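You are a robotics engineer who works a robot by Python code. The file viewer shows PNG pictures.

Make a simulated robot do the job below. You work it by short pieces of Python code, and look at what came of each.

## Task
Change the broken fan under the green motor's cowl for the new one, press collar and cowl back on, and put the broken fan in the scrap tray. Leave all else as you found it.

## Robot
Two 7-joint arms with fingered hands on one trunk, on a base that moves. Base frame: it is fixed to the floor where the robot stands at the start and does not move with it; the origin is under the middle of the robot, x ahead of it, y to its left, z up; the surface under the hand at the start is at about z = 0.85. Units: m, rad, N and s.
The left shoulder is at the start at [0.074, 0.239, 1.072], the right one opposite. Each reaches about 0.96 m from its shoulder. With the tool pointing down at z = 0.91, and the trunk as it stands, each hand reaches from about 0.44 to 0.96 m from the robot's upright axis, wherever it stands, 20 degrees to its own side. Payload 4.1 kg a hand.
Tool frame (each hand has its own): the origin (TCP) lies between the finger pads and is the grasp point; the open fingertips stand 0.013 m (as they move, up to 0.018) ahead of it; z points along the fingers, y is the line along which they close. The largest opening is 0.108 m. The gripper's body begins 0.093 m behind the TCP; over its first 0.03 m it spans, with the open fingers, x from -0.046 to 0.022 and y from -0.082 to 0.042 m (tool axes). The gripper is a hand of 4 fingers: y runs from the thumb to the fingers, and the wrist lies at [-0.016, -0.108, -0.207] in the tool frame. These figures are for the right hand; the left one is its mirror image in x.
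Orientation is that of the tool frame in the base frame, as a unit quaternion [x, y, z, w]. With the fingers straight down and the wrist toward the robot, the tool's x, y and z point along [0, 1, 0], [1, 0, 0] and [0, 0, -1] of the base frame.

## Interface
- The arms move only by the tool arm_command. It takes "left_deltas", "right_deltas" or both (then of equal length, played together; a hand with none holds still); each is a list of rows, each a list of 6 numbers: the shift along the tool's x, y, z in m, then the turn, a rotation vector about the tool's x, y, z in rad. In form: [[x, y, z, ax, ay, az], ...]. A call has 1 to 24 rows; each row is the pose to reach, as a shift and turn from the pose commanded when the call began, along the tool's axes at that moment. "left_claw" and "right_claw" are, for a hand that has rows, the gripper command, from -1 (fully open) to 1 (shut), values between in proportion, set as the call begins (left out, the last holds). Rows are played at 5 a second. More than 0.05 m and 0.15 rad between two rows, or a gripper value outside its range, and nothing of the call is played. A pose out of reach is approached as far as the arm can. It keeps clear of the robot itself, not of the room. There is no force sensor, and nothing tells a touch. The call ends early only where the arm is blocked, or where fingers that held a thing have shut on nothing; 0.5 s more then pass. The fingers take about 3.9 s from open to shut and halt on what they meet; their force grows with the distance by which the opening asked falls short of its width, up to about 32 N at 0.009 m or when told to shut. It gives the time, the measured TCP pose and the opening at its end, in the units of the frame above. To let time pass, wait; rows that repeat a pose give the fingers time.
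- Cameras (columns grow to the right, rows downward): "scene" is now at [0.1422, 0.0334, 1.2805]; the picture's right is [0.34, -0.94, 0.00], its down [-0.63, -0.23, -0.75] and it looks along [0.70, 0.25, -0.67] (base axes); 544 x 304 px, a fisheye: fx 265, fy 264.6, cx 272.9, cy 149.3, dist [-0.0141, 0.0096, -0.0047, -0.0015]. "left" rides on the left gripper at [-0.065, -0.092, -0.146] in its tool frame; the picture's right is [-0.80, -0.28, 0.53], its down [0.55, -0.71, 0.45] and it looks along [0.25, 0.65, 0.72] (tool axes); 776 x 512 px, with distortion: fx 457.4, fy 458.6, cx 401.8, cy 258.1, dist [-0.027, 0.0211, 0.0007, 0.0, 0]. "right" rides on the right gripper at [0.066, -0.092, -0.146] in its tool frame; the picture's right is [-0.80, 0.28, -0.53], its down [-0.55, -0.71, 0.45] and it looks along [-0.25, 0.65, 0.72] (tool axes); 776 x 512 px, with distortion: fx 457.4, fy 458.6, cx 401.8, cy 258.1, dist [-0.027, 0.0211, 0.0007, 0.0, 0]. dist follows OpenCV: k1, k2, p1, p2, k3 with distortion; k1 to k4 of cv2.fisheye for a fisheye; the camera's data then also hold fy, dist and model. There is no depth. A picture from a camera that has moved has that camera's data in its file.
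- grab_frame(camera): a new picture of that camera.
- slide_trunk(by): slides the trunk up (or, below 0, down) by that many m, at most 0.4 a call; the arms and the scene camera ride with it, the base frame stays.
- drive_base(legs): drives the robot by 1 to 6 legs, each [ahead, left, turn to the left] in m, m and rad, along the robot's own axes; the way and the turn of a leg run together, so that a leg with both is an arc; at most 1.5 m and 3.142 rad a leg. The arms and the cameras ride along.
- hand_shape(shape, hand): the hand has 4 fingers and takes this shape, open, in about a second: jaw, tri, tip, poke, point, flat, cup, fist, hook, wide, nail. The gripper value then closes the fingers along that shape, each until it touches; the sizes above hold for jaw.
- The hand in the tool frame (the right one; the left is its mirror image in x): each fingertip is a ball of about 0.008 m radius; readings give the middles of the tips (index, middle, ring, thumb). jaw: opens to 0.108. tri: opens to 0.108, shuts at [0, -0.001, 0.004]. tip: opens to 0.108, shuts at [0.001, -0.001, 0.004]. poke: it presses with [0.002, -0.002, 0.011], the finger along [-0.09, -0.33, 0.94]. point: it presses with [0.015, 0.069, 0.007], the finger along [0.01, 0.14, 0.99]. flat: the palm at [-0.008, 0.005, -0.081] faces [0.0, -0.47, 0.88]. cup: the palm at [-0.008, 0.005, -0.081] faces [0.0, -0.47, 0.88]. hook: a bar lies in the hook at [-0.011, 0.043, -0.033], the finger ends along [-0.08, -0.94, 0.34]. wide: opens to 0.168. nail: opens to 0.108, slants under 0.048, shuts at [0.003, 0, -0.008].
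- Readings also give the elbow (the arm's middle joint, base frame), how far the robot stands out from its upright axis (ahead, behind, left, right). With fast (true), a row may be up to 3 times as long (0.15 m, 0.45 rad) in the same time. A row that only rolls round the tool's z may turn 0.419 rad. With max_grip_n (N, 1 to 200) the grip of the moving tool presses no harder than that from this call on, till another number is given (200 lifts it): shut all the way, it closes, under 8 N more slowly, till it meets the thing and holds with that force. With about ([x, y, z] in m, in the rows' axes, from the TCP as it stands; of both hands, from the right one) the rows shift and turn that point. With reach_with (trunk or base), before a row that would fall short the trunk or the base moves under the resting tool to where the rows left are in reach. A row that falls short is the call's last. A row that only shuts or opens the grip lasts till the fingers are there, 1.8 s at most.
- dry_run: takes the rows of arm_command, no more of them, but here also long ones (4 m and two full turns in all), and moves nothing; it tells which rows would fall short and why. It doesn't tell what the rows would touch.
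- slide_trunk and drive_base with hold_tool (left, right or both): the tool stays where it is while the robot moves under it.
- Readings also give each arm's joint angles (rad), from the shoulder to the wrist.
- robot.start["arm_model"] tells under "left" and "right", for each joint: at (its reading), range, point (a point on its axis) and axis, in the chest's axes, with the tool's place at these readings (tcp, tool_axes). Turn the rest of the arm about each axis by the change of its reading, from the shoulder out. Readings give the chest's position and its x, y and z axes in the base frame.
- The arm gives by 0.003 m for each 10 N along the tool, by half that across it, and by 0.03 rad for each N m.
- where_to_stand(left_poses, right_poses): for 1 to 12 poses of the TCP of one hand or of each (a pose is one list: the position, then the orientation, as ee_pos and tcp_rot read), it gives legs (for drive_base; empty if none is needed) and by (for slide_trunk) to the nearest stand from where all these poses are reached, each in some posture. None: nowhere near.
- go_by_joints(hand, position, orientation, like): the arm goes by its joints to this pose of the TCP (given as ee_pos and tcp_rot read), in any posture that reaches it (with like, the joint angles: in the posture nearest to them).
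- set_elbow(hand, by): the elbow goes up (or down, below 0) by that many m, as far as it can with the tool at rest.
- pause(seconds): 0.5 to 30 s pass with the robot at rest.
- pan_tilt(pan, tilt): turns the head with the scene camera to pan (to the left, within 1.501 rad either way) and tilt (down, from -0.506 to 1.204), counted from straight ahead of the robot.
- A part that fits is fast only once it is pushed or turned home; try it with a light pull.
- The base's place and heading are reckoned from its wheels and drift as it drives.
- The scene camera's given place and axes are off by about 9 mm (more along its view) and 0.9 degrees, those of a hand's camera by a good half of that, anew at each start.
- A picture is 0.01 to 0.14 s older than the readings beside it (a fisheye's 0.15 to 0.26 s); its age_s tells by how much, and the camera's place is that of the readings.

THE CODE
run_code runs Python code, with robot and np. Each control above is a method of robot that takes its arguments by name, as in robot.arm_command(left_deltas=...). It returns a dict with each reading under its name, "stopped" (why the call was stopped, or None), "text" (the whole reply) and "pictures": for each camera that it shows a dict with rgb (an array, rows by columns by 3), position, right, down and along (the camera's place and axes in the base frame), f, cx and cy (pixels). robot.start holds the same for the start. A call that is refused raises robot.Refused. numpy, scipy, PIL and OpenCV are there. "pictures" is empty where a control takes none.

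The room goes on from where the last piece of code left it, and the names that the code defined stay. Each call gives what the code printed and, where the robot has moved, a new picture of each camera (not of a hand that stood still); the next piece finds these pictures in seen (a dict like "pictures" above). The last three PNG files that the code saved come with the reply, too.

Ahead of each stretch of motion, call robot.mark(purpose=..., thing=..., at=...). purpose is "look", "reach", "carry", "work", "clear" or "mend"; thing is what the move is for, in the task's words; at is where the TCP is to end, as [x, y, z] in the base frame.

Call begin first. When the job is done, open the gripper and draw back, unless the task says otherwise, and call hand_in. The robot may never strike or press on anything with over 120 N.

Request:
begin()

```text
The code runs in /workdir/runs/start0.
time_s: 0.0
left_ee_pos: [0.4407, 0.3942, 1.2351]
left_tcp_rot: [0.707, 0.708, -0.001, 0.0]
left_finger_gap: 0.1076
left_shape: jaw
left_fingertips: [[-0.0092, 0.0608, 0.0048], [0.0104, 0.0609, 0.0041], [0.0278, 0.0615, 0.0003], [0.0075, -0.0615, 0.0018]]
left_joint angles: [0.171, 2.091, 0.49, 1.674, -1.147, 1.485, -2.768]
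left_elbow: [0.0854, 0.5631, 1.2801]
right_ee_pos: [0.62, -0.0205, 1.2014]
right_tcp_rot: [0.707, 0.708, -0.001, 0.0]
right_finger_gap: 0.1079
right_shape: jaw
right_fingertips: [[0.0091, 0.0612, 0.004], [-0.01, 0.0621, 0.0042], [-0.0277, 0.062, -0.0002], [-0.0069, -0.061, 0.0014]]
right_joint angles: [2.04, 0.812, -1.211, 1.358, -1.634, 1.613, -2.145]
right_elbow: [0.3952, -0.3345, 1.3106]
trunk travel left (down, up): [-0.578, 0.362]
robot x, y, heading: [0.0, 0.0005, -0.005]
stands out: [0.702, 0.289, 0.645, 0.405]
chest position: [0.0034, 0.0017, 1.0718]
chest axes: [[1.0, 0.0, -0.0033], [0.0, 1.0, -0.0015], [0.0033, 0.0015, 1.0]]
head pan, tilt: [0.344, 0.726]
at 0 s; pictures: scene, right, left
```

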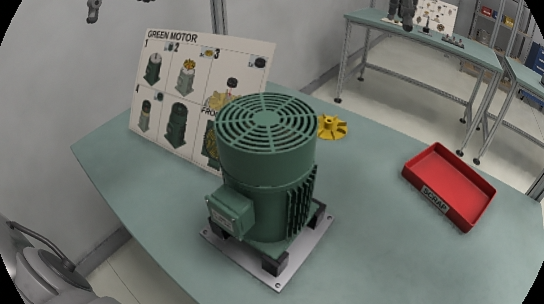

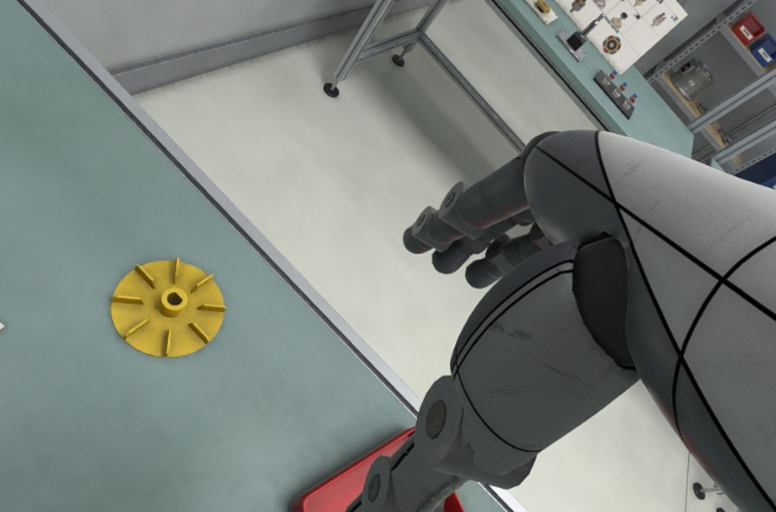

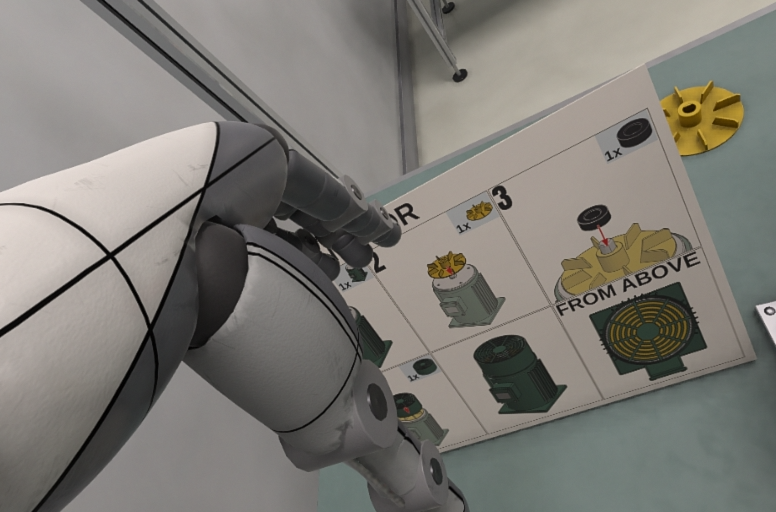

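```python
import cv2, json
from PIL import Image
print(robot.start.keys())
P=robot.start['pictures']
for k,p in P.items():
    print(k,{a:b for a,b in p.items() if a!='rgb'})
print(robot.start['arm_model'])
def save(rgb,name,box=None,s=3):
    im=Image.fromarray(np.asarray(rgb).astype(np.uint8))
    if box: im=im.crop(box)
    im=im.resize((int(im.width*s),int(im.height*s)),Image.BICUBIC)
    im.save(name)
save(P['scene']['rgb'],'a.png',None,3)
save(P['scene']['rgb'],'b.png',(120,20,360,300),5)
save(P['left']['rgb'],'c.png',(340,60,776,470),3)
```

```text
dict_keys(['stopped', 'text', 'time_s', 'left_ee_pos', 'left_tcp_rot', 'left_finger_gap', 'left_shape', 'left_fingertips', 'left_joint angles', 'left_elbow', 'right_ee_pos', 'right_tcp_rot', 'right_finger_gap', 'right_shape', 'right_fingertips', 'right_joint angles', 'right_elbow', 'trunk travel left (down, up)', 'robot x, y, heading', 'stands out', 'chest position', 'chest axes', 'head pan, tilt', 'pictures', 'arm_model'])
scene {'position': array([0.1422, 0.0334, 1.2805]), 'right': array([ 3.373e-01, -9.414e-01,  3.000e-04]), 'down': array([-0.6277, -0.2251, -0.7452]), 'along': array([ 0.7016,  0.2511, -0.6668]), 'f': 265.0, 'cx': 272.9, 'cy': 149.3, 'fy': 264.6, 'dist': array([-0.0141,  0.0096, -0.0047, -0.0015]), 'model': 'fisheye', 'age_s': 0.224}
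right {'position': array([0.5279, 0.0458, 1.3465]), 'right': array([ 0.287 , -0.797 ,  0.5315]), 'down': array([-0.7069, -0.5506, -0.4439]), 'along': array([ 0.6464, -0.2483, -0.7215]), 'f': 457.4, 'cx': 401.8, 'cy': 258.1, 'fy': 458.6, 'dist': array([-0.027 ,  0.0211,  0.0007,  0.    ,  0.    ]), 'model': 'radial', 'age_s': 0.024}
left {'position': array([0.3493, 0.3279, 1.3806]), 'right': array([-0.2822, -0.7988, -0.5314]), 'down': array([-0.7053,  0.5483, -0.4495]), 'along': array([ 0.6503,  0.248 , -0.7181]), 'f': 457.4, 'cx': 401.8, 'cy': 258.1, 'fy': 458.6, 'dist': array([-0.027 ,  0.0211,  0.0007,  0.    ,  0.    ]), 'model': 'radial', 'age_s': 0.029}
{'left': {'at': [0.17087, 2.09143, 0.48974, 1.67377, -1.14703, 1.48493, -2.76792], 'range': [[-1.15192, 2.96706], [-0.40143, 2.56563], [-2.56563, 2.56563], [0.03491, 2.51327], [-2.86234, 2.86234], [-2.00713, 2.00713], [-3.00197, 3.00197]], 'point': [[0.0665, 0.1641, 0.0008], [0.0702, 0.2376, 0.0012], [0.0657, 0.3372, 0.0581], [0.0802, 0.5611, 0.2082], [0.165, 0.5488, 0.2776], [0.3233, 0.4063, 0.3738], [0.3567, 0.4063, 0.3301]], 'axis': [[0.001, -0.9549, -0.2969], [0.9849, -0.0505, 0.1656], [0.0388, -0.8677, -0.4956], [0.6121, 0.4127, -0.6745], [-0.7896, 0.3649, -0.4933], [0.2906, 0.9304, 0.2232], [-0.6061, -0.0015, 0.7954]], 'slides': [False, False, False, False, False, False, False], 'tcp': [0.4327, 0.3905, 0.1674], 'tool_axes': [[0.0003, 1.0, 0.0021], [1.0, -0.0003, 0.0054], [0.0054, 0.0021, -1.0]]}, 'right': {'at': [2.04099, 0.81105, -1.21143, 1.35856, -1.63276, 1.61181, -2.14414], 'range': [[-1.15192, 2.96706], [-0.40143, 2.56563], [-2.56563, 2.56563], [0.03491, 2.51327], [-2.86234, 2.86234], [-2.00713, 2.00713], [-3.00197, 3.00197]], 'point': [[0.0665, -0.1672, 0.0003], [0.0858, -0.2315, 0.0304], [0.1749, -0.2719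, 0.0906], [0.3907, -0.3366, 0.2392], [0.4559, -0.265, 0.292], [0.5034, -0.0413, 0.3405], [0.5367, -0.0412, 0.2967]], 'axis': [[-0.001, -0.9558, 0.2941], [0.4558, -0.2622, -0.8506], [0.7759, -0.3512, 0.524], [-0.58, -0.0707, 0.8115], [0.4059, 0.8387, 0.3631], [-0.669, 0.5433, -0.5072], [0.6055, 0.0026, -0.7958]], 'slides': [False, False, False, False, False, False, False], 'tcp': [0.6125, -0.0245, 0.1341], 'tool_axes': [[-0.0007, 1.0, 0.0027], [1.0, 0.0007, 0.0046], [0.0046, 0.0027, -1.0]]}}
at 0 s; pictures: a.png, b.png, c.png
```

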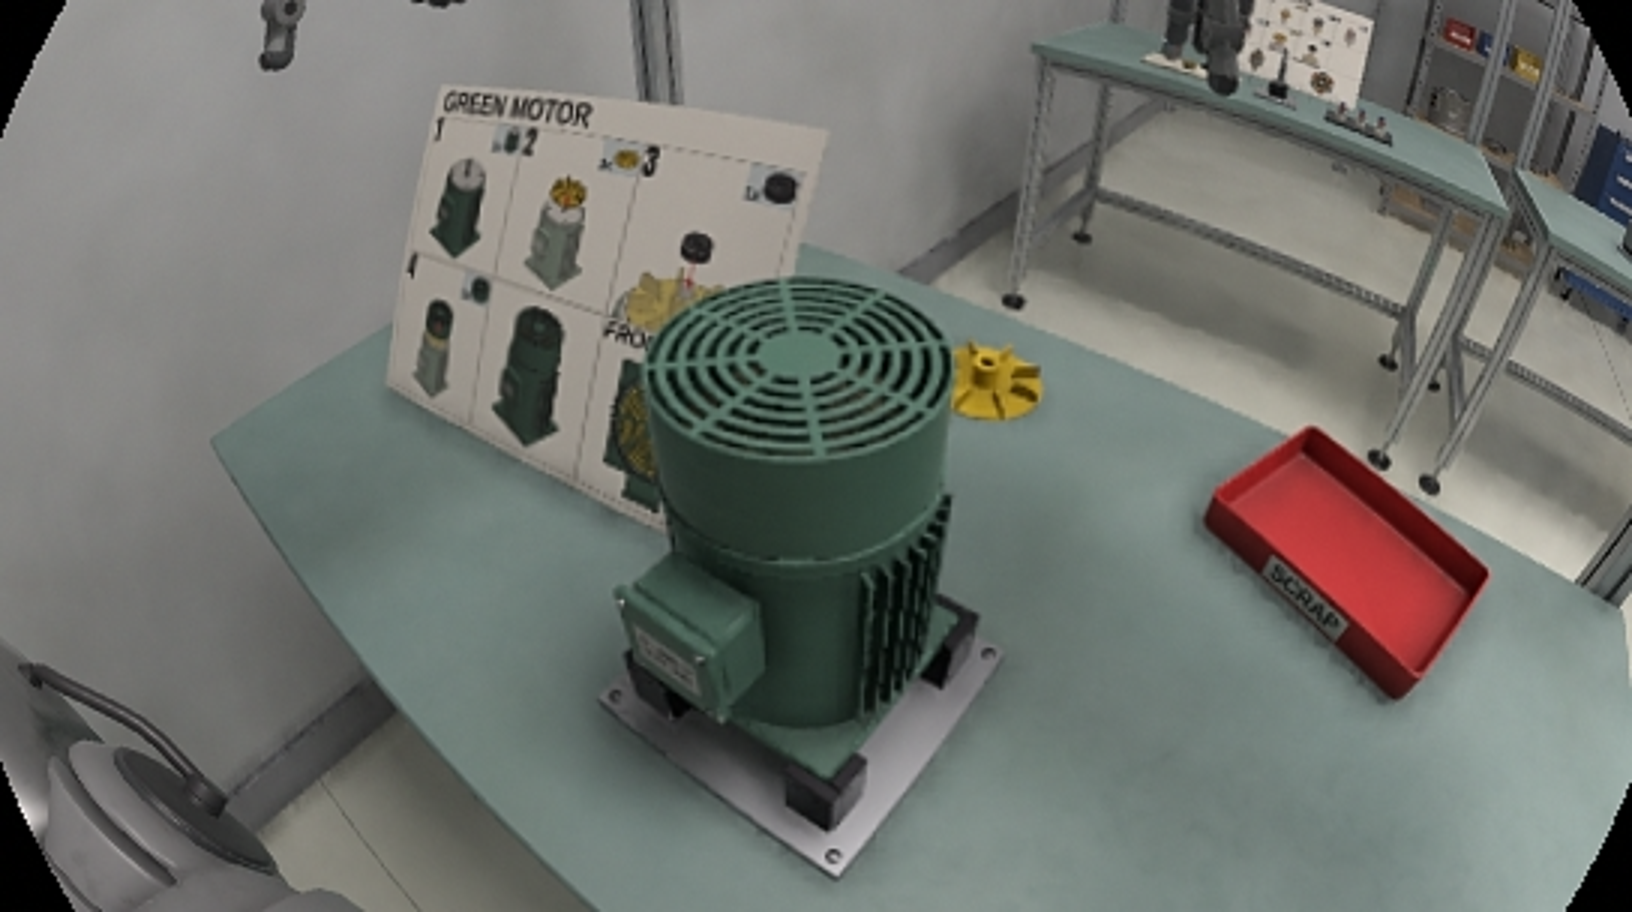

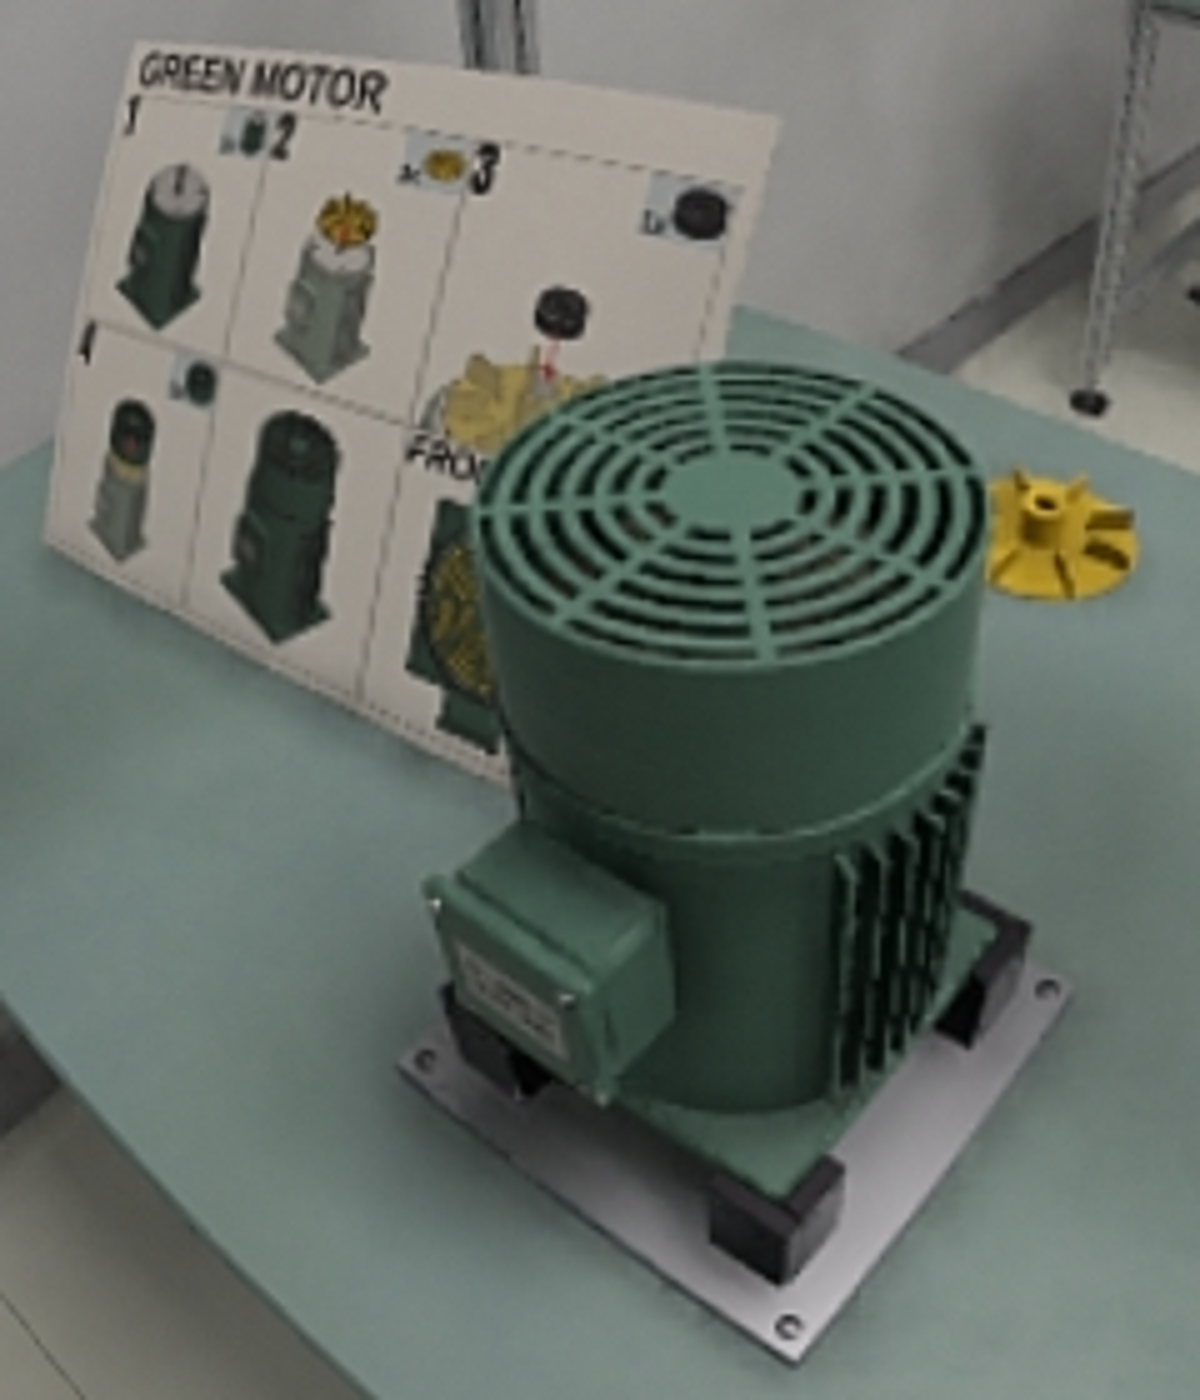

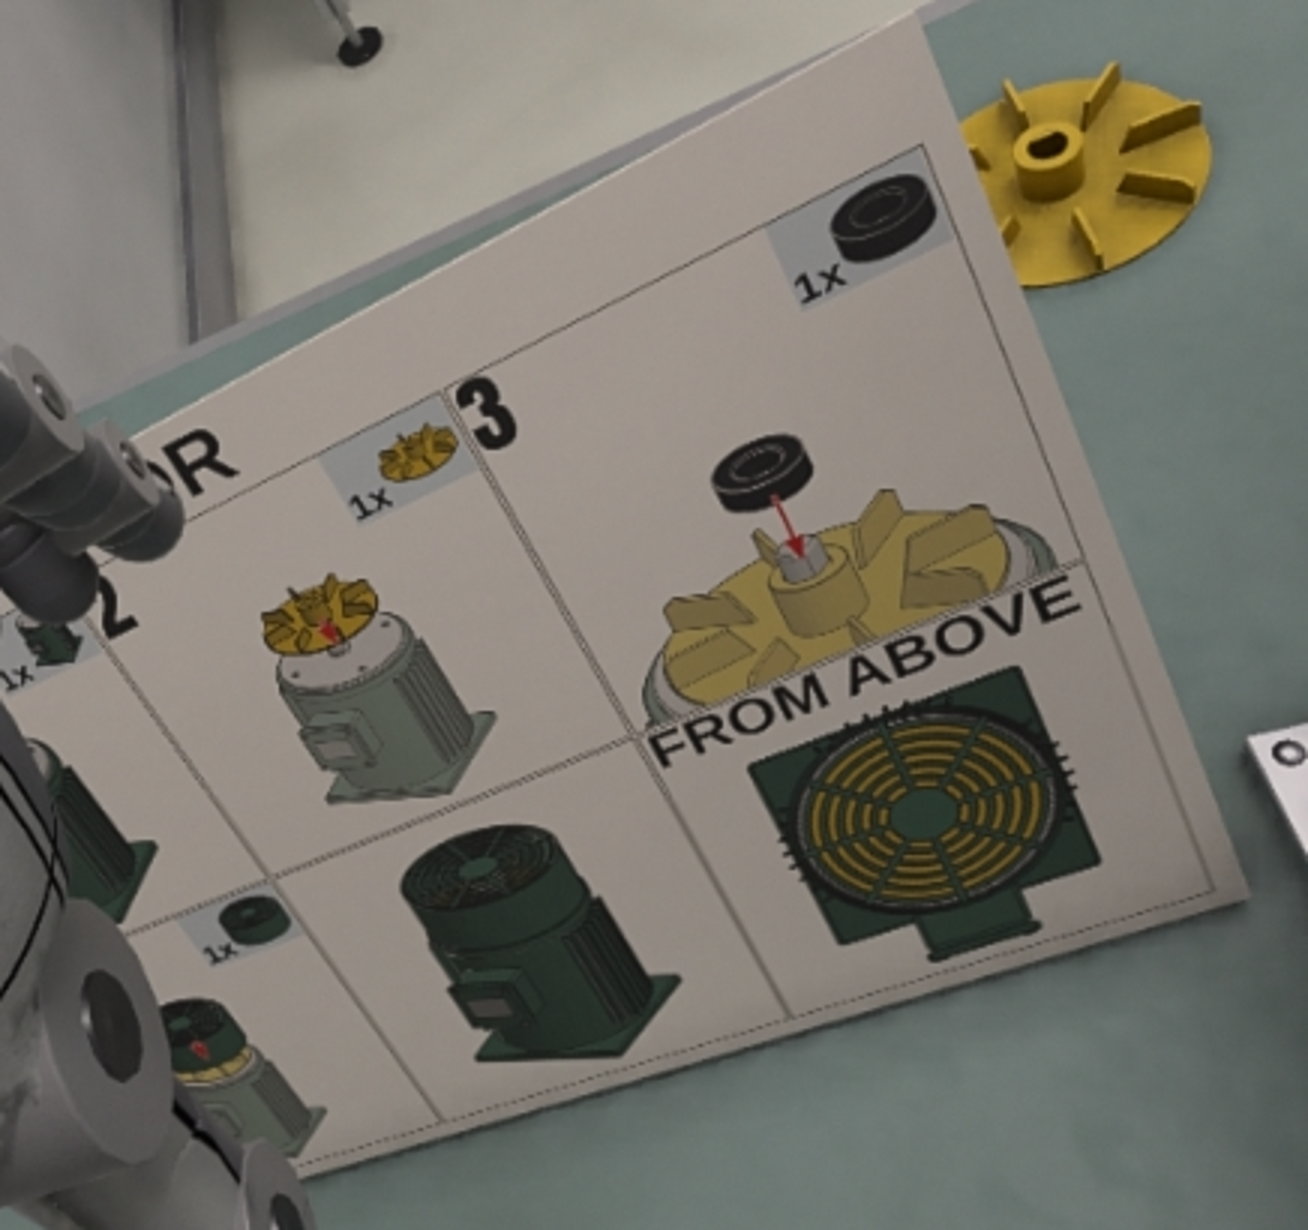

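```python
from scipy.spatial.transform import Rotation as Rot
from scipy.optimize import least_squares
np.set_printoptions(precision=4,suppress=True,linewidth=160)
def Kof(p): return np.array([[p['f'],0,p['cx']],[0,p.get('fy',p['f']),p['cy']],[0,0,1.]])
def Rof(p):
    R=np.array([p['right'],p['down'],p['along']]).T
    u,_,vt=np.linalg.svd(R); return u@vt
def ray(p,uv):
    uv=np.array(uv,float).reshape(-1,1,2)
    if p['model']=='fisheye': n=cv2.fisheye.undistortPoints(uv,Kof(p),np.array(p['dist'],float))
    else: n=cv2.undistortPoints(uv,Kof(p),np.array(p['dist'],float))
    n=n.reshape(-1,2); d=np.c_[n,np.ones(len(n))]@Rof(p).T
    return d/np.linalg.norm(d,axis=1)[:,None]
def proj(p,X):
    X=np.array(X,float).reshape(-1,3); c=(X-p['position'])@Rof(p)
    if p['model']=='fisheye': uv,_=cv2.fisheye.projectPoints(c.reshape(-1,1,3),np.zeros(3),np.zeros(3),Kof(p),np.array(p['dist'],float))
    else: uv,_=cv2.projectPoints(c.reshape(-1,1,3),np.zeros(3),np.zeros(3),Kof(p),np.array(p['dist'],float))
    return uv.reshape(-1,2)
def onz(p,uv,z):
    d=ray(p,uv); t=(z-p['position'][2])/d[:,2]; return p['position']+d*t[:,None]
def tri(obs):
    A=np.zeros((3,3));b=np.zeros(3)
    for p,uv in obs:
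        d=ray(p,uv)[0];M=np.eye(3)-np.outer(d,d);A+=M;b+=M@p['position']
    X=np.linalg.solve(A,b)
    return X,[proj(p,X)[0]-np.array(uv) for p,uv in obs]
P0=P
save(P['right']['rgb'],'a.png',(100,245,240,370),8)
save(P['left']['rgb'],'b.png',(640,65,760,165),9)
save(P['scene']['rgb'],'c.png',(300,100,360,150),16)
print(tri([(P['right'],(174.5,298)),(P['left'],(689,108)),(P['scene'],(329,120.4))]))
print('plate',onz(P['scene'],[(199.5,232.5),(279,292),(335,218)],0.856))
print('tray',onz(P['scene'],[(402,174),(467,233),(437,142),(496,191),(405,164),(472,226)],0.85))
print('table',onz(P['scene'],[(70,147),(200,303),(268,81),(540,200)],0.85))
print('card',onz(P['scene'],[(129,128),(220,176)],0.85),onz(P['left'],[(756,360)],0.85))
```

```text
(array([0.7322, 0.0876, 0.8779]), [array([5.8705, 0.4295]), array([1.9577, 5.0155]), array([-0.934 , -1.8526])])
plate [[0.3236 0.2435 0.856 ]
 [0.269  0.0683 0.856 ]
 [0.4421 0.0137 0.856 ]]
tray [[ 0.6159 -0.1254  0.85  ]
 [ 0.4806 -0.2927  0.85  ]
 [ 0.7875 -0.2457  0.85  ]
 [ 0.639  -0.4242  0.85  ]
 [ 0.6548 -0.1344  0.85  ]
 [ 0.5029 -0.3106  0.85  ]]
table [[ 0.3913  0.796   0.85  ]
 [ 0.2028  0.1806  0.85  ]
 [ 0.9311  0.3343  0.85  ]
 [ 0.6502 -0.6296  0.85  ]]
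card [[0.5392 0.6387 0.85  ]
 [0.4715 0.2762 0.85  ]] [[0.4664 0.219  0.85  ]]
at 0 s; pictures: a.png, b.png, c.png
```

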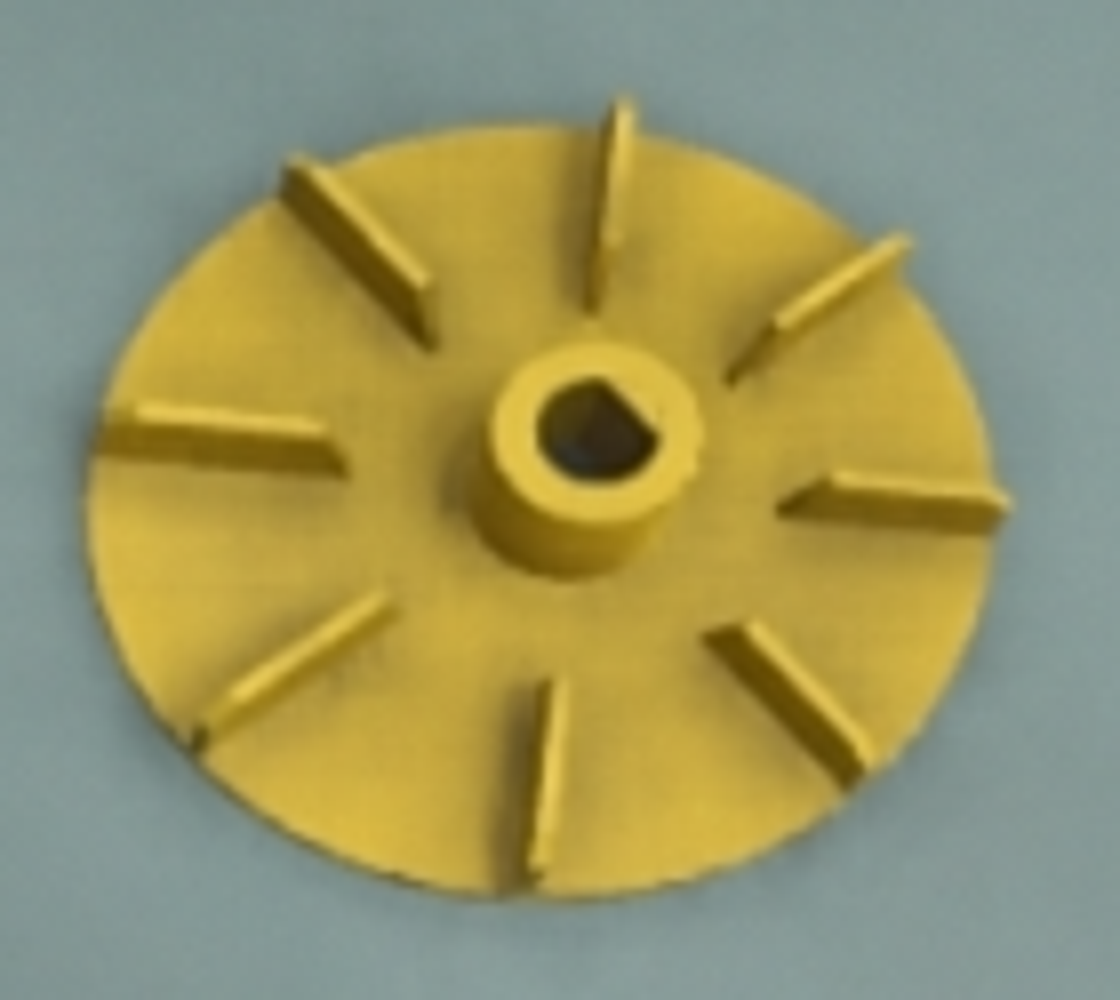

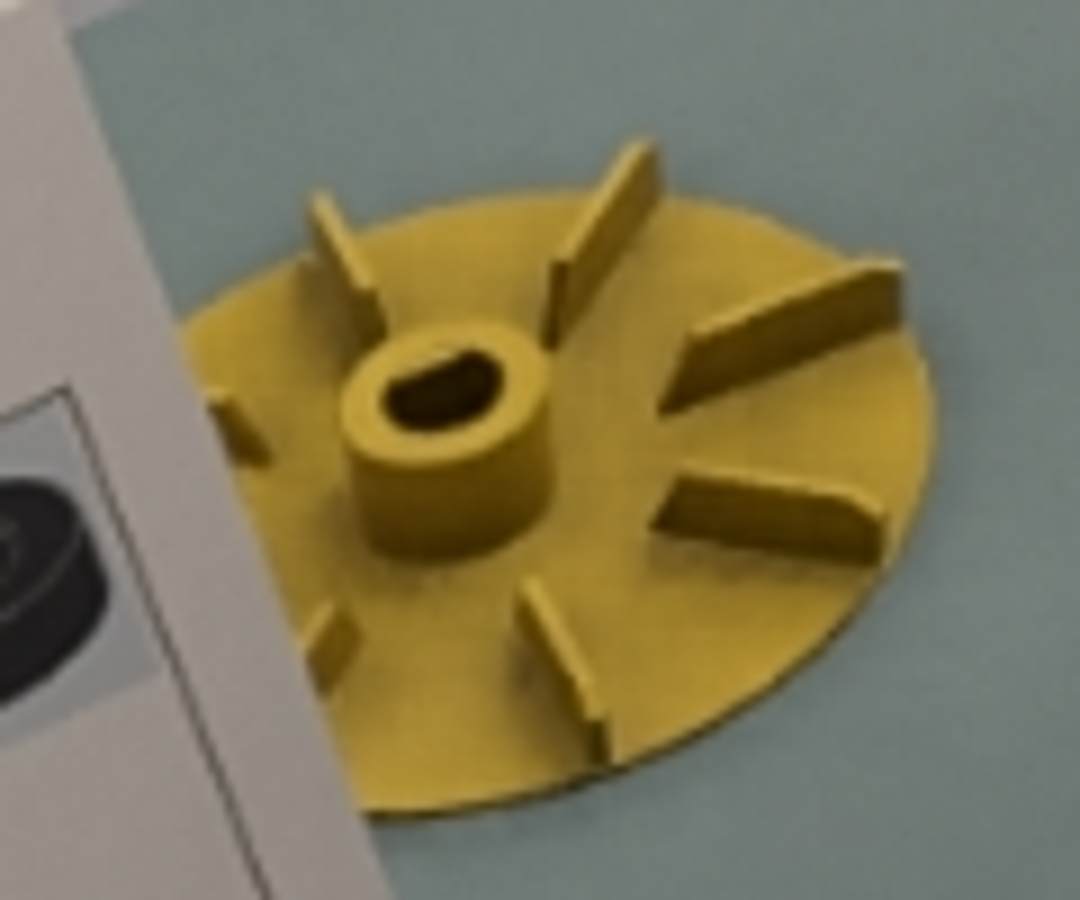

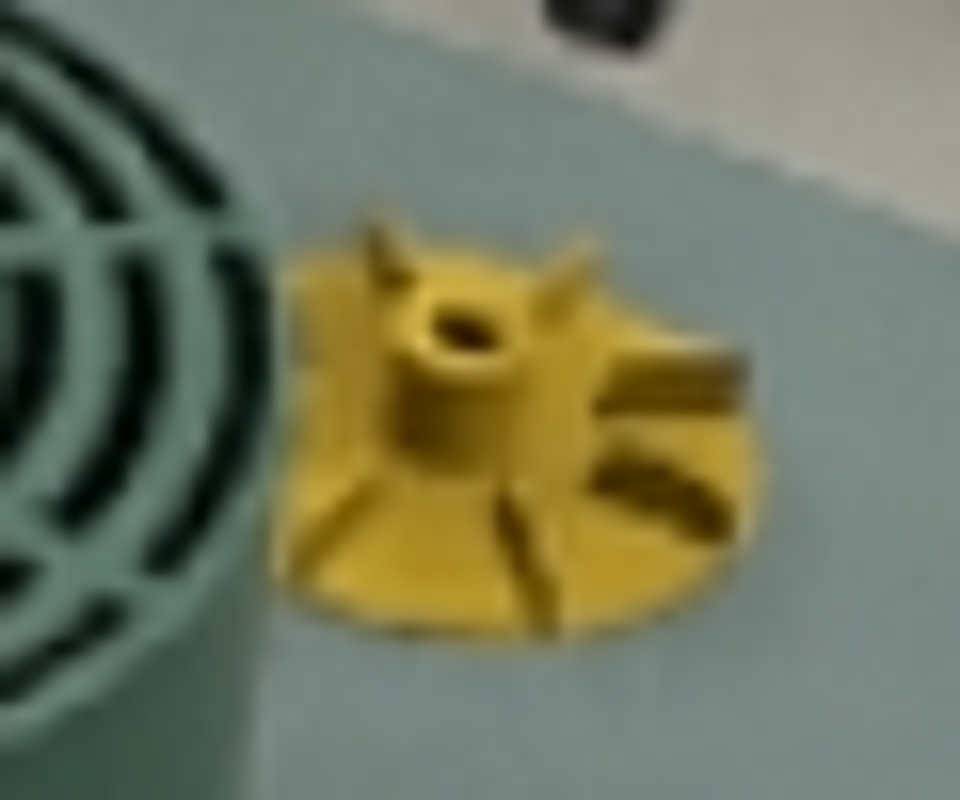

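```python
def crop2px(pts,box,s): return (np.array(pts,float)+0.5)/s-0.5+np.array(box[:2])
S=P['scene']
b=(120,20)
c=crop2px([(733,492)],b,5)
rim=crop2px([(474,515),(990,500),(735,668),(720,361),(553,632),(945,600),(560,405),(880,385)],b,5)
for z in [1.05,1.07,1.09,1.11]:
    C=onz(S,c,z)[0]; r=onz(S,rim,z); print(z,C,np.linalg.norm(r-C,axis=1))
print(onz(S,crop2px([(425,1060),(790,1327),(1048,989)],b,5),0.856))
print('left hole',onz(P['left'],crop2px([(1290,752)],(340,60),3),0.856))
R_=P['right'];b=(100,245)
disc=onz(R_,crop2px([(86,500),(540,122),(997,540),(560,897),(250,820),(180,285),(800,200),(920,715)],b,8),0.853)
def circ(pts):
    f=least_squares(lambda q:np.linalg.norm(pts[:,:2]-q[:2],axis=1)-q[2],[*pts[:,:2].mean(0),0.02]);return f.x,np.abs(f.fun).max()
print(circ(disc))
for z in [0.87,0.875,0.88,0.885]:
    print(z,circ(onz(R_,crop2px([(490,432),(597,340),(704,430),(597,523)],b,8),z)),circ(onz(R_,crop2px([(537,432),(597,376),(659,435),(597,485)],b,8),z)))
f=onz(R_,crop2px([(603,377),(659,432)],b,8),0.878);print(f,np.degrees(np.arctan2(*(f[1]-f[0])[1::-1])))
L_=P['left'];b=(640,65)
f=onz(L_,crop2px([(388,383),(470,350)],b,9),0.878);print(f,np.degrees(np.arctan2(*(f[1]-f[0])[1::-1])))
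print(circ(onz(L_,crop2px([(190,325),(560,190),(935,410),(400,813),(760,690),(770,220)],b,9),0.853)))
```

```text
1.05 [0.4482 0.1537 1.05  ] [0.0786 0.078  0.0786 0.0813 0.0797 0.0781 0.0791 0.0811]
1.07 [0.4217 0.1433 1.07  ] [0.0718 0.0712 0.0718 0.0743 0.0728 0.0713 0.0722 0.0741]
1.09 [0.3951 0.1328 1.09  ] [0.065  0.0645 0.065  0.0672 0.0659 0.0645 0.0654 0.067 ]
1.11 [0.3686 0.1224 1.11  ] [0.0582 0.0577 0.0582 0.0602 0.059  0.0578 0.0585 0.06  ]
[[0.3293 0.2353 0.856 ]
 [0.2801 0.0745 0.856 ]
 [0.4402 0.0249 0.856 ]]
left hole [[0.4982 0.1806 0.856 ]]
(array([0.73  , 0.0927, 0.0536]), np.float64(0.0009311793507442989))
0.87 (array([0.7325, 0.093 , 0.0125]), np.float64(3.7080942285565646e-05)) (array([0.7325, 0.093 , 0.0073]), np.float64(0.0001883267616752289))
0.875 (array([0.7303, 0.0925, 0.0124]), np.float64(3.669184519291928e-05)) (array([0.7304, 0.0925, 0.0072]), np.float64(0.00018635061546575307))
0.88 (array([0.7282, 0.092 , 0.0122]), np.float64(3.630274809922687e-05)) (array([0.7282, 0.092 , 0.0071]), np.float64(0.00018437446925722266))
0.885 (array([0.726 , 0.0915, 0.0121]), np.float64(3.591365100519793e-05)) (array([0.7261, 0.0915, 0.0071]), np.float64(0.0001823983230521539))
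[[0.7354 0.0958 0.878 ]
 [0.7329 0.0863 0.878 ]] -105.0613739578791
[[0.7468 0.0877 0.878 ]
 [0.7437 0.0781 0.878 ]] -107.86369411647516
(array([0.743 , 0.0824, 0.0541]), np.float64(0.0005760188611647898))
at 0 s; pictures: none, as the robot has not moved
```

```python
print('card top',tri([(P['left'],(646,64)),(P['scene'],(276,43))]))
def Rdown(yaw,tilt=0.0):
    # yaw (deg): direction of tool y (thumb->fingers) in the base plane; tilt about tool x
    a=np.radians(yaw); y=np.array([np.cos(a),np.sin(a),0]); z=np.array([0,0,-1.]); x=np.cross(y,z)
    return np.array([x,y,z]).T@Rot.from_rotvec([np.radians(tilt),0,0]).as_matrix()
last=robot.start
def meas(h,r=None):
    r=r or last
    return np.array(r[h+'_ee_pos'],float),Rot.from_quat(r[h+'_tcp_rot']).as_matrix()
cmd={h:meas(h) for h in('left','right')}
def rel(h,p,R):
    p0,R0=cmd[h]
    return [*(R0.T@(np.array(p)-p0)),*Rot.from_matrix(R0.T@R).as_rotvec()]
def dry(h,poses):
    r=robot.dry_run(**{h+'_deltas':[[float(v) for v in rel(h,p,R)] for p,R in poses]})
    return r['text']
M=np.array([0.385,0.130])
for yaw in [0,-30,-60,-90]:
    print('L',yaw,dry('left',[([*M,1.2],Rdown(yaw)),([*M,1.07],Rdown(yaw))]))
for yaw in [0,30,60,90]:
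    print('R',yaw,dry('right',[([*M,1.2],Rdown(yaw)),([*M,1.05],Rdown(yaw))]))
```

```text
card top (array([0.6093, 0.1931, 1.1144]), [array([-0.3004,  2.7889]), array([ 0.6406, -0.7028])])
L 0 every row is in reach
left fingertips at the last pose, as now bent (base frame): [[0.444, 0.12, 1.066], [0.444, 0.139, 1.066], [0.445, 0.157, 1.07], [0.322, 0.136, 1.068]]
L -30 every row is in reach
left fingertips at the last pose, as now bent (base frame): [[0.432, 0.091, 1.066], [0.441, 0.107, 1.066], [0.451, 0.122, 1.07], [0.334, 0.166, 1.068]]
L -60 left hand would fall short: row 1, 2 (row 1: joint 1, 7 at its end (1 is at the shoulder); short by 0.047 m and 0.209 rad; another posture of the arm reaches the last pose; with reach_with the robot looks for a place from which the rows are in reach)
left fingertips at the last pose, as now bent (base frame): [[0.406, 0.072, 1.066], [0.422, 0.081, 1.066], [0.439, 0.089, 1.07], [0.359, 0.185, 1.068]]
L -90 left hand would fall short: row 1, 2 (row 1: joint 1, 7 at its end (1 is at the shoulder); short by 0.18 m and 1.047 rad; another posture of the arm reaches the last pose; with reach_with the robot looks for a place from which the rows are in reach)
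left fingertips at the last pose, as now bent (base frame): [[0.374, 0.068, 1.066], [0.393, 0.068, 1.066], [0.411, 0.067, 1.07], [0.39, 0.19, 1.068]]
R 0 every row is in reach
right fingertips at the last pose, as now bent (base frame): [[0.445, 0.138, 1.047], [0.446, 0.119, 1.047], [0.446, 0.101, 1.051], [0.323, 0.122, 1.049]]
R 30 every row is in reach
right fingertips at the last pose, as now bent (base frame): [[0.433, 0.167, 1.047], [0.443, 0.151, 1.047], [0.452, 0.135, 1.051], [0.335, 0.092, 1.049]]
R 60 every row is in reach
right fingertips at the last pose, as now bent (base frame): [[0.407, 0.186, 1.047], [0.424, 0.177, 1.047], [0.439, 0.168, 1.051], [0.36, 0.072, 1.049]]
R 90 right hand would fall short: row 1 (row 1: joint 7 at its end (1 is at the shoulder); short by 0.006 m and 0.035 rad; another posture of the arm reaches the last pose; with reach_with the robot looks for a place from which the rows are in reach)
right fingertips at the last pose, as now bent (base frame): [[0.375, 0.19, 1.047], [0.394, 0.191, 1.047], [0.412, 0.191, 1.051], [0.391, 0.068, 1.049]]
at 0 s; pictures: scene
```

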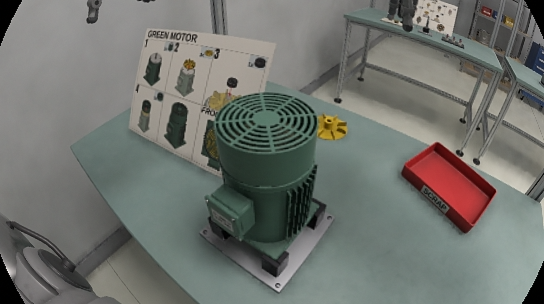

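```python
AM=robot.start['arm_model']
def fk(h,q,r=None,dz=0):
    r=r or last; m=AM[h]; R=np.eye(3); t=np.zeros(3); pts=[]
    for i in range(7):
        Ri=Rot.from_rotvec(np.array(m['axis'][i])/np.linalg.norm(m['axis'][i])*(q[i]-m['at'][i])).as_matrix(); pi=np.array(m['point'][i])
        pts.append(R@pi+t)
        t=R@(pi-Ri@pi)+t; R=R@Ri
    C=np.array(r['chest axes']).T; c=np.array(r['chest position'])+[0,0,dz]
    return C@(R@np.array(m['tcp'])+t)+c, C@R@np.array(m['tool_axes']).T, [C@p+c for p in pts]
def ik(h,p,R,q0,dz=0):
    lo,hi=np.array(AM[h]['range']).T
    def f(q):
        a,B,_=fk(h,q,dz=dz); u=(q-(lo+hi)/2)/((hi-lo)/2)
        return np.r_[(a-p)*100,Rot.from_matrix(B.T@R).as_rotvec()*30,0.3*u**4,0.02*(q-q0)]
    s=least_squares(f,np.clip(q0,lo+1e-3,hi-1e-3),bounds=(lo,hi)); q=s.x
    return q,np.minimum(q-lo,hi-q).min(),np.abs(s.fun[:6]).max(),fk(h,q,dz=dz)[2][3]
for dz in [0,0.1,0.2]:
    for yaw in [15,0,-15,-30]:
        print(dz,'L',yaw,*ik('left',np.array([*M,1.08]),Rdown(yaw),np.array(last['left_joint angles']),dz))
    for yaw in [0,30,60]:
        print(dz,'R',yaw,*ik('right',np.array([*M,1.07]),Rdown(yaw),np.array(last['right_joint angles']),dz))
    for yaw in [-30,0,30,60,90]:
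        print(dz,'Rfan',yaw,*ik('right',np.array([0.733,0.088,0.87]),Rdown(yaw),np.array(last['right_joint angles']),dz))
```

```text
0 L 15 [-0.6459  2.5656  1.4044  2.1891 -1.3511  1.4306 -1.466 ] 4.440892098500626e-16 0.017076540448140998 [0.2229 0.4375 1.3596]
0 L 0 [-0.5597  2.4846  1.2834  2.2196 -1.3316  1.2272 -1.752 ] 0.08099698410337508 0.0047847674156997755 [0.1961 0.4608 1.3567]
0 L -15 [-0.5466  2.4054  1.2169  2.2265 -1.2876  1.065  -2.0697] 0.16022263420053307 0.002995101646799392 [0.1826 0.4848 1.3426]
0 L -30 [-0.5703  2.341   1.1662  2.2122 -1.1899  0.9311 -2.4363] 0.22461835185988832 0.0014745974619229107 [0.1762 0.5043 1.3263]
0 R 0 [ 2.3727  0.5052 -1.4654  1.8541 -1.4292  1.4231 -1.2936] 0.5840455150764079 0.000434761756970891 [ 0.3478 -0.1917  1.3857]
0 R 30 [ 2.1939  0.6223 -1.3286  1.949  -1.548   1.2476 -1.7523] 0.5642615337742554 0.00022683874593782178 [ 0.386 -0.251  1.346]
0 R 60 [ 1.947   0.6693 -1.1638  1.9331 -1.4996  1.1263 -2.3727] 0.5802101153582653 0.0009492918704001893 [ 0.4274 -0.2932  1.2734]
0 Rfan -30 [ 1.8289  0.208  -1.7147  0.8582 -1.7493  1.3395 -1.5479] 0.6094375554727796 0.0004225559368846614 [ 0.458  -0.1405  1.1667]
0 Rfan 0 [ 1.7712  0.3745 -1.634   1.0705 -1.817   1.0657 -1.9403] 0.7759087751913581 0.00020388988845774413 [ 0.4681 -0.2067  1.1673]
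0 Rfan 30 [ 1.6656  0.4739 -1.545   1.0839 -1.6345  0.8283 -2.6166] 0.3853742180924442 0.0024097792421347653 [ 0.4723 -0.2548  1.1406]
0 Rfan 60 [ 1.6097  0.5461 -1.504   1.2258 -1.5702  0.7151 -3.002 ] 7.644684885121933e-11 4.468253727024819 [ 0.4703 -0.2875  1.1283]
0 Rfan 90 [ 1.9127  0.5393 -2.0442  1.4757 -1.5724  0.1567 -3.002 ] 2.2270432165072407e-08 11.243753159063454 [ 0.4519 -0.2577  1.2269]
0.1 L 15 [-1.0334  2.5656  1.5837  2.3648 -1.6365  1.447  -1.2626] 8.43769498715119e-14 1.479352236566167 [0.2824 0.4571 1.3953]
0.1 L 0 [-0.8635  2.5656  1.3918  2.3807 -1.6457  1.2117 -1.4533] 4.440892098500626e-16 0.018625530498100895 [0.2615 0.4488 1.4233]
0.1 L -15 [-0.737   2.4913  1.2041  2.3864 -1.6229  0.9497 -1.7568] 0.07437848673280278 0.005179512556477417 [0.2294 0.4673 1.4317]
0.1 L -30 [-0.7039  2.4216  1.0842  2.3617 -1.5358  0.7468 -2.1453] 0.1440387298083139 0.003434187590595217 [0.2121 0.488  1.4233]
0.1 R 0 [ 2.2787  0.38   -1.5522  1.9517 -1.5976  1.3489 -1.0774] 0.5615931317567717 0.00040677773278609974 [ 0.378  -0.1538  1.4452]
0.1 R 30 [ 2.1129  0.5186 -1.4474  2.0595 -1.7714  1.1782 -1.5337] 0.4537642173898715 0.0004891438464356577 [ 0.4126 -0.2205  1.4098]
0.1 R 60 [ 1.9669  0.6339 -1.4192  2.0437 -1.6908  0.8987 -2.1906] 0.46957758250572734 0.000542856485652485 [ 0.4313 -0.2783  1.3705]
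0.1 Rfan -30 [ 1.6753  0.1287 -1.7214  0.7928 -1.8757  1.266  -1.4915] 0.5301797320860628 0.000397165494523464 [ 0.462  -0.1303  1.1992]
0.1 Rfan 0 [ 1.6455  0.2953 -1.691   1.0165 -1.9302  0.9694 -1.8603] 0.6967042453121819 0.00021125688787567166 [ 0.4735 -0.1933  1.2083]
0.1 Rfan 30 [ 1.567   0.3994 -1.6488  1.0256 -1.695   0.6817 -2.5688] 0.4331423046555165 0.0023608303275029726 [ 0.4758 -0.2403  1.191 ]
0.1 Rfan 60 [ 1.5521  0.4741 -1.6773  1.1645 -1.5712  0.524  -3.002 ] 1.7673817964691807e-10 3.9777360613324406 [ 0.474  -0.2698  1.1929]
0.1 Rfan 90 [ 1.7808  0.0441 -2.4798  0.531  -2.7823 -0.9791 -1.4325] 0.08001548686992299 0.004595926338912815 [ 0.4539 -0.1056  1.2125]
0.2 L 15 [-1.1519  2.5656  1.4012  2.4596 -1.9051  1.2898 -1.134 ] 4.440892098500626e-16 3.5424475068611767 [0.298  0.4667 1.4654]
0.2 L 0 [-1.1519  2.5656  1.3803  2.4768 -1.9856  1.176  -1.3101] 4.440892098500626e-16 2.0953276569365493 [0.2981 0.4669 1.4648]
0.2 L -15 [-1.1519  2.5656  1.3474  2.4741 -2.0442  1.0387 -1.5052] 4.440892098500626e-16 0.655443801217892 [0.2984 0.4673 1.4639]
0.2 L -30 [-0.9968  2.5653  1.1381  2.4482 -2.0538  0.7552 -1.7116] 0.0003157084417999556 0.008872267290271907 [0.2831 0.4604 1.4911]
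0.2 R 0 [ 2.1732  0.2229 -1.6694  1.9752 -1.7828  1.3011 -0.88  ] 0.5380341023426549 0.0005178976937957305 [ 0.4022 -0.1082  1.4895]
0.2 R 30 [ 2.0155  0.3794 -1.5889  2.0993 -2.0209  1.1526 -1.3251] 0.4140025270707768 0.000983120825775574 [ 0.4366 -0.1802  1.4589]
0.2 R 60 [ 1.8758  0.525  -1.56    2.0859 -1.9944  0.8405 -1.9745] 0.4274154112751152 0.000673072768458385 [ 0.4533 -0.2492  1.4246]
0.2 Rfan -30 [ 1.5067  0.0083 -1.7255  0.6016 -1.9899  1.1669 -1.5051] 0.4096811341920454 0.0009837191948094959 [ 0.4483 -0.1076  1.2236]
0.2 Rfan 0 [ 1.5048  0.1861 -1.7431  0.8646 -2.0202  0.8612 -1.8338] 0.5875004203013816 0.00044006311800916774 [ 0.4673 -0.171   1.2406]
0.2 Rfan 30 [ 1.4359  0.2924 -1.7105  0.8708 -1.7292  0.554  -2.5968] 0.4051587781338064 0.003106392042995232 [ 0.47   -0.2175  1.2266]
0.2 Rfan 60 [ 1.4722  0.3721 -1.8271  1.0473 -1.572   0.3531 -3.002 ] 2.6263169417006793e-10 3.7706866583045873 [ 0.473  -0.2442  1.2462]
0.2 Rfan 90 [ 1.4929 -0.0976 -2.5061  0.1442 -2.8623 -1.0579 -1.4338] 1.9550139285229307e-11 0.37272314711780385 [ 0.4343 -0.0905  1.1924]
at 0 s; pictures: none, as the robot has not moved
```

```python
from scipy.spatial.transform import Slerp
from scipy.interpolate import PchipInterpolator
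def show(r,h):
    p,R=meas(h,r); pc,Rc=cmd[h]
    print(h,'t',r['time_s'],'stopped',r['stopped'],'pos',p,'err mm',(p-pc)*1000,'rot err',Rot.from_matrix(R@Rc.T).as_rotvec(),'gap',r[h+'_finger_gap'])
def tips(h,r=None):
    r=r or last; p,R=meas(h,r); return np.array(r[h+'_fingertips'])@R.T+p
def path(h,way,step=0.04,astep=0.12,nmin=1,ease=True):
    ps=np.array([cmd[h][0]]+[np.array(w[0],float) for w in way]); Rs=Rot.from_matrix([cmd[h][1]]+[w[1] for w in way])
    d=np.maximum(np.linalg.norm(np.diff(ps,axis=0),axis=1)/step,(Rs[:-1].inv()*Rs[1:]).magnitude()/astep)+1e-6
    s=np.r_[0,np.cumsum(d)]; fp=PchipInterpolator(s,ps,axis=0); fr=Slerp(s,Rs)
    n=max(nmin,int(np.ceil(s[-1]-1e-3)))
    if ease and n>=3: n+=1
    while True:
        w=np.ones(n)
        if ease and n>=4: w[0]=w[-1]=0.5
        u=np.minimum(np.cumsum(w)/w.sum()*s[-1],s[-1]); pp=fp(u); rr=fr(u)
        ra=fr(np.r_[0,u])
        if np.linalg.norm(np.diff(np.r_[ps[:1],pp],axis=0),axis=1).max()<0.049 and (ra[:-1].inv()*ra[1:]).magnitude().max()<0.147: break
        n+=1
    return [(pp[i],rr[i].as_matrix()) for i in range(n)]
log=[]
def play(plans,claw=None,quiet=False,**kw):
    global last
    n=max(len(v) for v in plans.values()); a={}
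    for h,v in plans.items():
        v=v+[v[-1]]*(n-len(v)); a[h+'_deltas']=[[float(x) for x in rel(h,p,R)] for p,R in v]
    for h,c in (claw or {}).items(): a[h+'_claw']=float(c)
    r=robot.arm_command(**a,**kw); last=r; log.append(r)
    for h,v in plans.items():
        cmd[h]=(np.array(v[-1][0]),v[-1][1])
        if not quiet: show(r,h)
    if r['stopped'] or 'short' in r['text']: print(r['text'])
    return r
def move(h,way,claw=None,step=0.04,astep=0.12,nmin=1,ease=True,**kw):
    return play({h:path(h,way,step,astep,nmin,ease)},None if claw is None else {h:claw},**kw)
def grip(h,c,**kw): return play({h:[cmd[h]]},{h:c},**kw)
def mark(purpose,thing,at): robot.mark(purpose=purpose,thing=thing,at=[float(v) for v in at])
RL=Rdown(-20)
pL=np.array([*M,1.15])-RL@np.array([0.008,0,0])
mark('reach','cowl',pL)
last=robot.hand_shape(shape='wide',hand='left'); print(last['left_fingertips'],last['left_finger_gap'])
r=move('left',[([0.40,0.22,1.2],Rdown(-13)),(pL,RL)])
print(r['text'])
```

```text
[[-0.0092, 0.0911, -0.019], [0.0103, 0.0891, -0.0169], [0.028, 0.0875, -0.0184], [0.0108, -0.0906, -0.0158]] 0.1666
left t 4.0 stopped None pos [0.3824 0.1202 1.149 ] err mm [ 0.1362 -2.2825 -1.    ] rot err [ 0.      0.     -0.0008] gap 0.1679
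time_s: 4.0
left_ee_pos: [0.3824, 0.1202, 1.149]
left_tcp_rot: [0.819, 0.573, 0.0, 0.0]
left_finger_gap: 0.1679
left_shape: wide
left_fingertips: [[-0.0092, 0.0911, -0.019], [0.0105, 0.0914, -0.0189], [0.0275, 0.0922, -0.0232], [0.01, -0.0902, -0.0165]]
left_joint angles: [-0.129, 2.468, 0.84, 2.112, -0.942, 0.97, -2.424]
left_elbow: [0.1189, 0.46, 1.3811]
right_ee_pos: [0.6202, -0.0218, 1.2002]
right_tcp_rot: [0.707, 0.708, -0.002, 0.0]
right_finger_gap: 0.1079
right_shape: jaw
right_fingertips: [[0.0091, 0.0612, 0.004], [-0.01, 0.0621, 0.0042], [-0.0277, 0.062, -0.0002], [-0.0069, -0.061, 0.0014]]
right_joint angles: [2.042, 0.81, -1.211, 1.356, -1.632, 1.614, -2.145]
right_elbow: [0.3951, -0.3312, 1.3117]
left joints allow a turn about the tool's z of: [0.524, -0.524]
trunk travel left (down, up): [-0.578, 0.362]
robot x, y, heading: [0.0, 0.0005, -0.005]
stands out: [0.702, 0.289, 0.544, 0.406]
chest position: [0.0037, 0.0007, 1.0701]
chest axes: [[1.0, 0.0, -0.0032], [0.0, 1.0, -0.0007], [0.0032, 0.0007, 1.0]]
head pan, tilt: [0.344, 0.726]
at 4 s; pictures: scene, left
```

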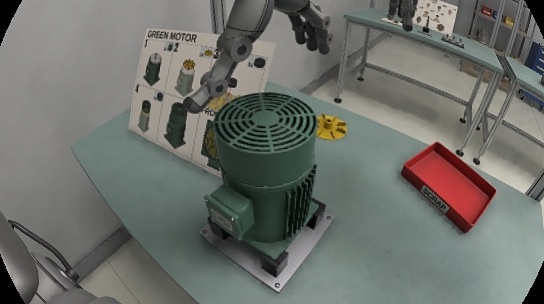

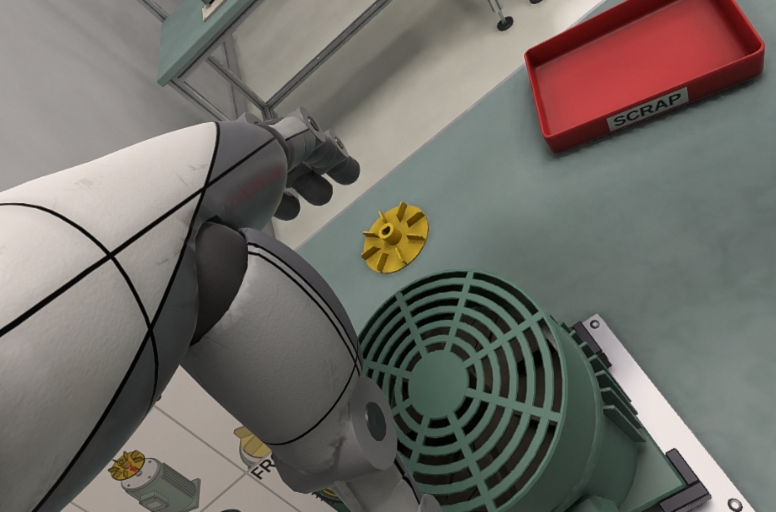

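```python
P1=dict(seen); r1=last
def draw(p,name,box=None,s=3,pts=(),curves=()):
    im=Image.fromarray(np.asarray(p['rgb']).astype(np.uint8)); box=box or (0,0,im.width,im.height)
    im=im.crop(box); im=np.array(im.resize((int(im.width*s),int(im.height*s)),Image.BICUBIC))
    T=lambda X:(proj(p,X)-np.array(box[:2])+0.5)*s-0.5
    if len(pts):
        for u in T(pts): cv2.drawMarker(im,(int(round(u[0])),int(round(u[1]))),(255,0,0),cv2.MARKER_CROSS,12,1)
    cols=[(255,0,255),(0,255,255),(255,60,0),(0,255,0)]
    for i,c in enumerate(curves): cv2.polylines(im,[np.round(T(c)*16).astype(np.int32)],False,cols[i%4],1,cv2.LINE_AA,4)
    Image.fromarray(im).save(name)
def ring(c,r,R=np.eye(3)):
    a=np.linspace(0,2*np.pi,73); return np.array(c)+np.c_[r*np.cos(a),r*np.sin(a),0*a]@R.T
print(tri([(P1['left'],(438,383)),(P1['scene'],(266.2,118))]))
print('hole',onz(P1['left'],[(594.5,324),(735,505)],0.856))
print('fan',tri([(P1['left'],(386,230)),(P0['left'],(689,108))]))
draw(P1['left'],'a.png',None,2,tips('left'),[ring([*M,1.097],0.0625)])
draw(P1['scene'],'b.png',(150,0,380,300),4,tips('left'),[ring([*M,1.097],0.0625),ring([*M,1.04],0.0625)])
```

```text
(array([0.3912, 0.1287, 1.0935]), [array([-1.047,  3.32 ]), array([ 1.3684, -0.1532])])
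hole [[0.446  0.0217 0.856 ]
 [0.2864 0.0713 0.856 ]]
fan (array([0.7473, 0.0799, 0.867 ]), [array([-0.3787, -0.8433]), array([0.0677, 1.0569])])
at 4 s; pictures: a.png, b.png
```

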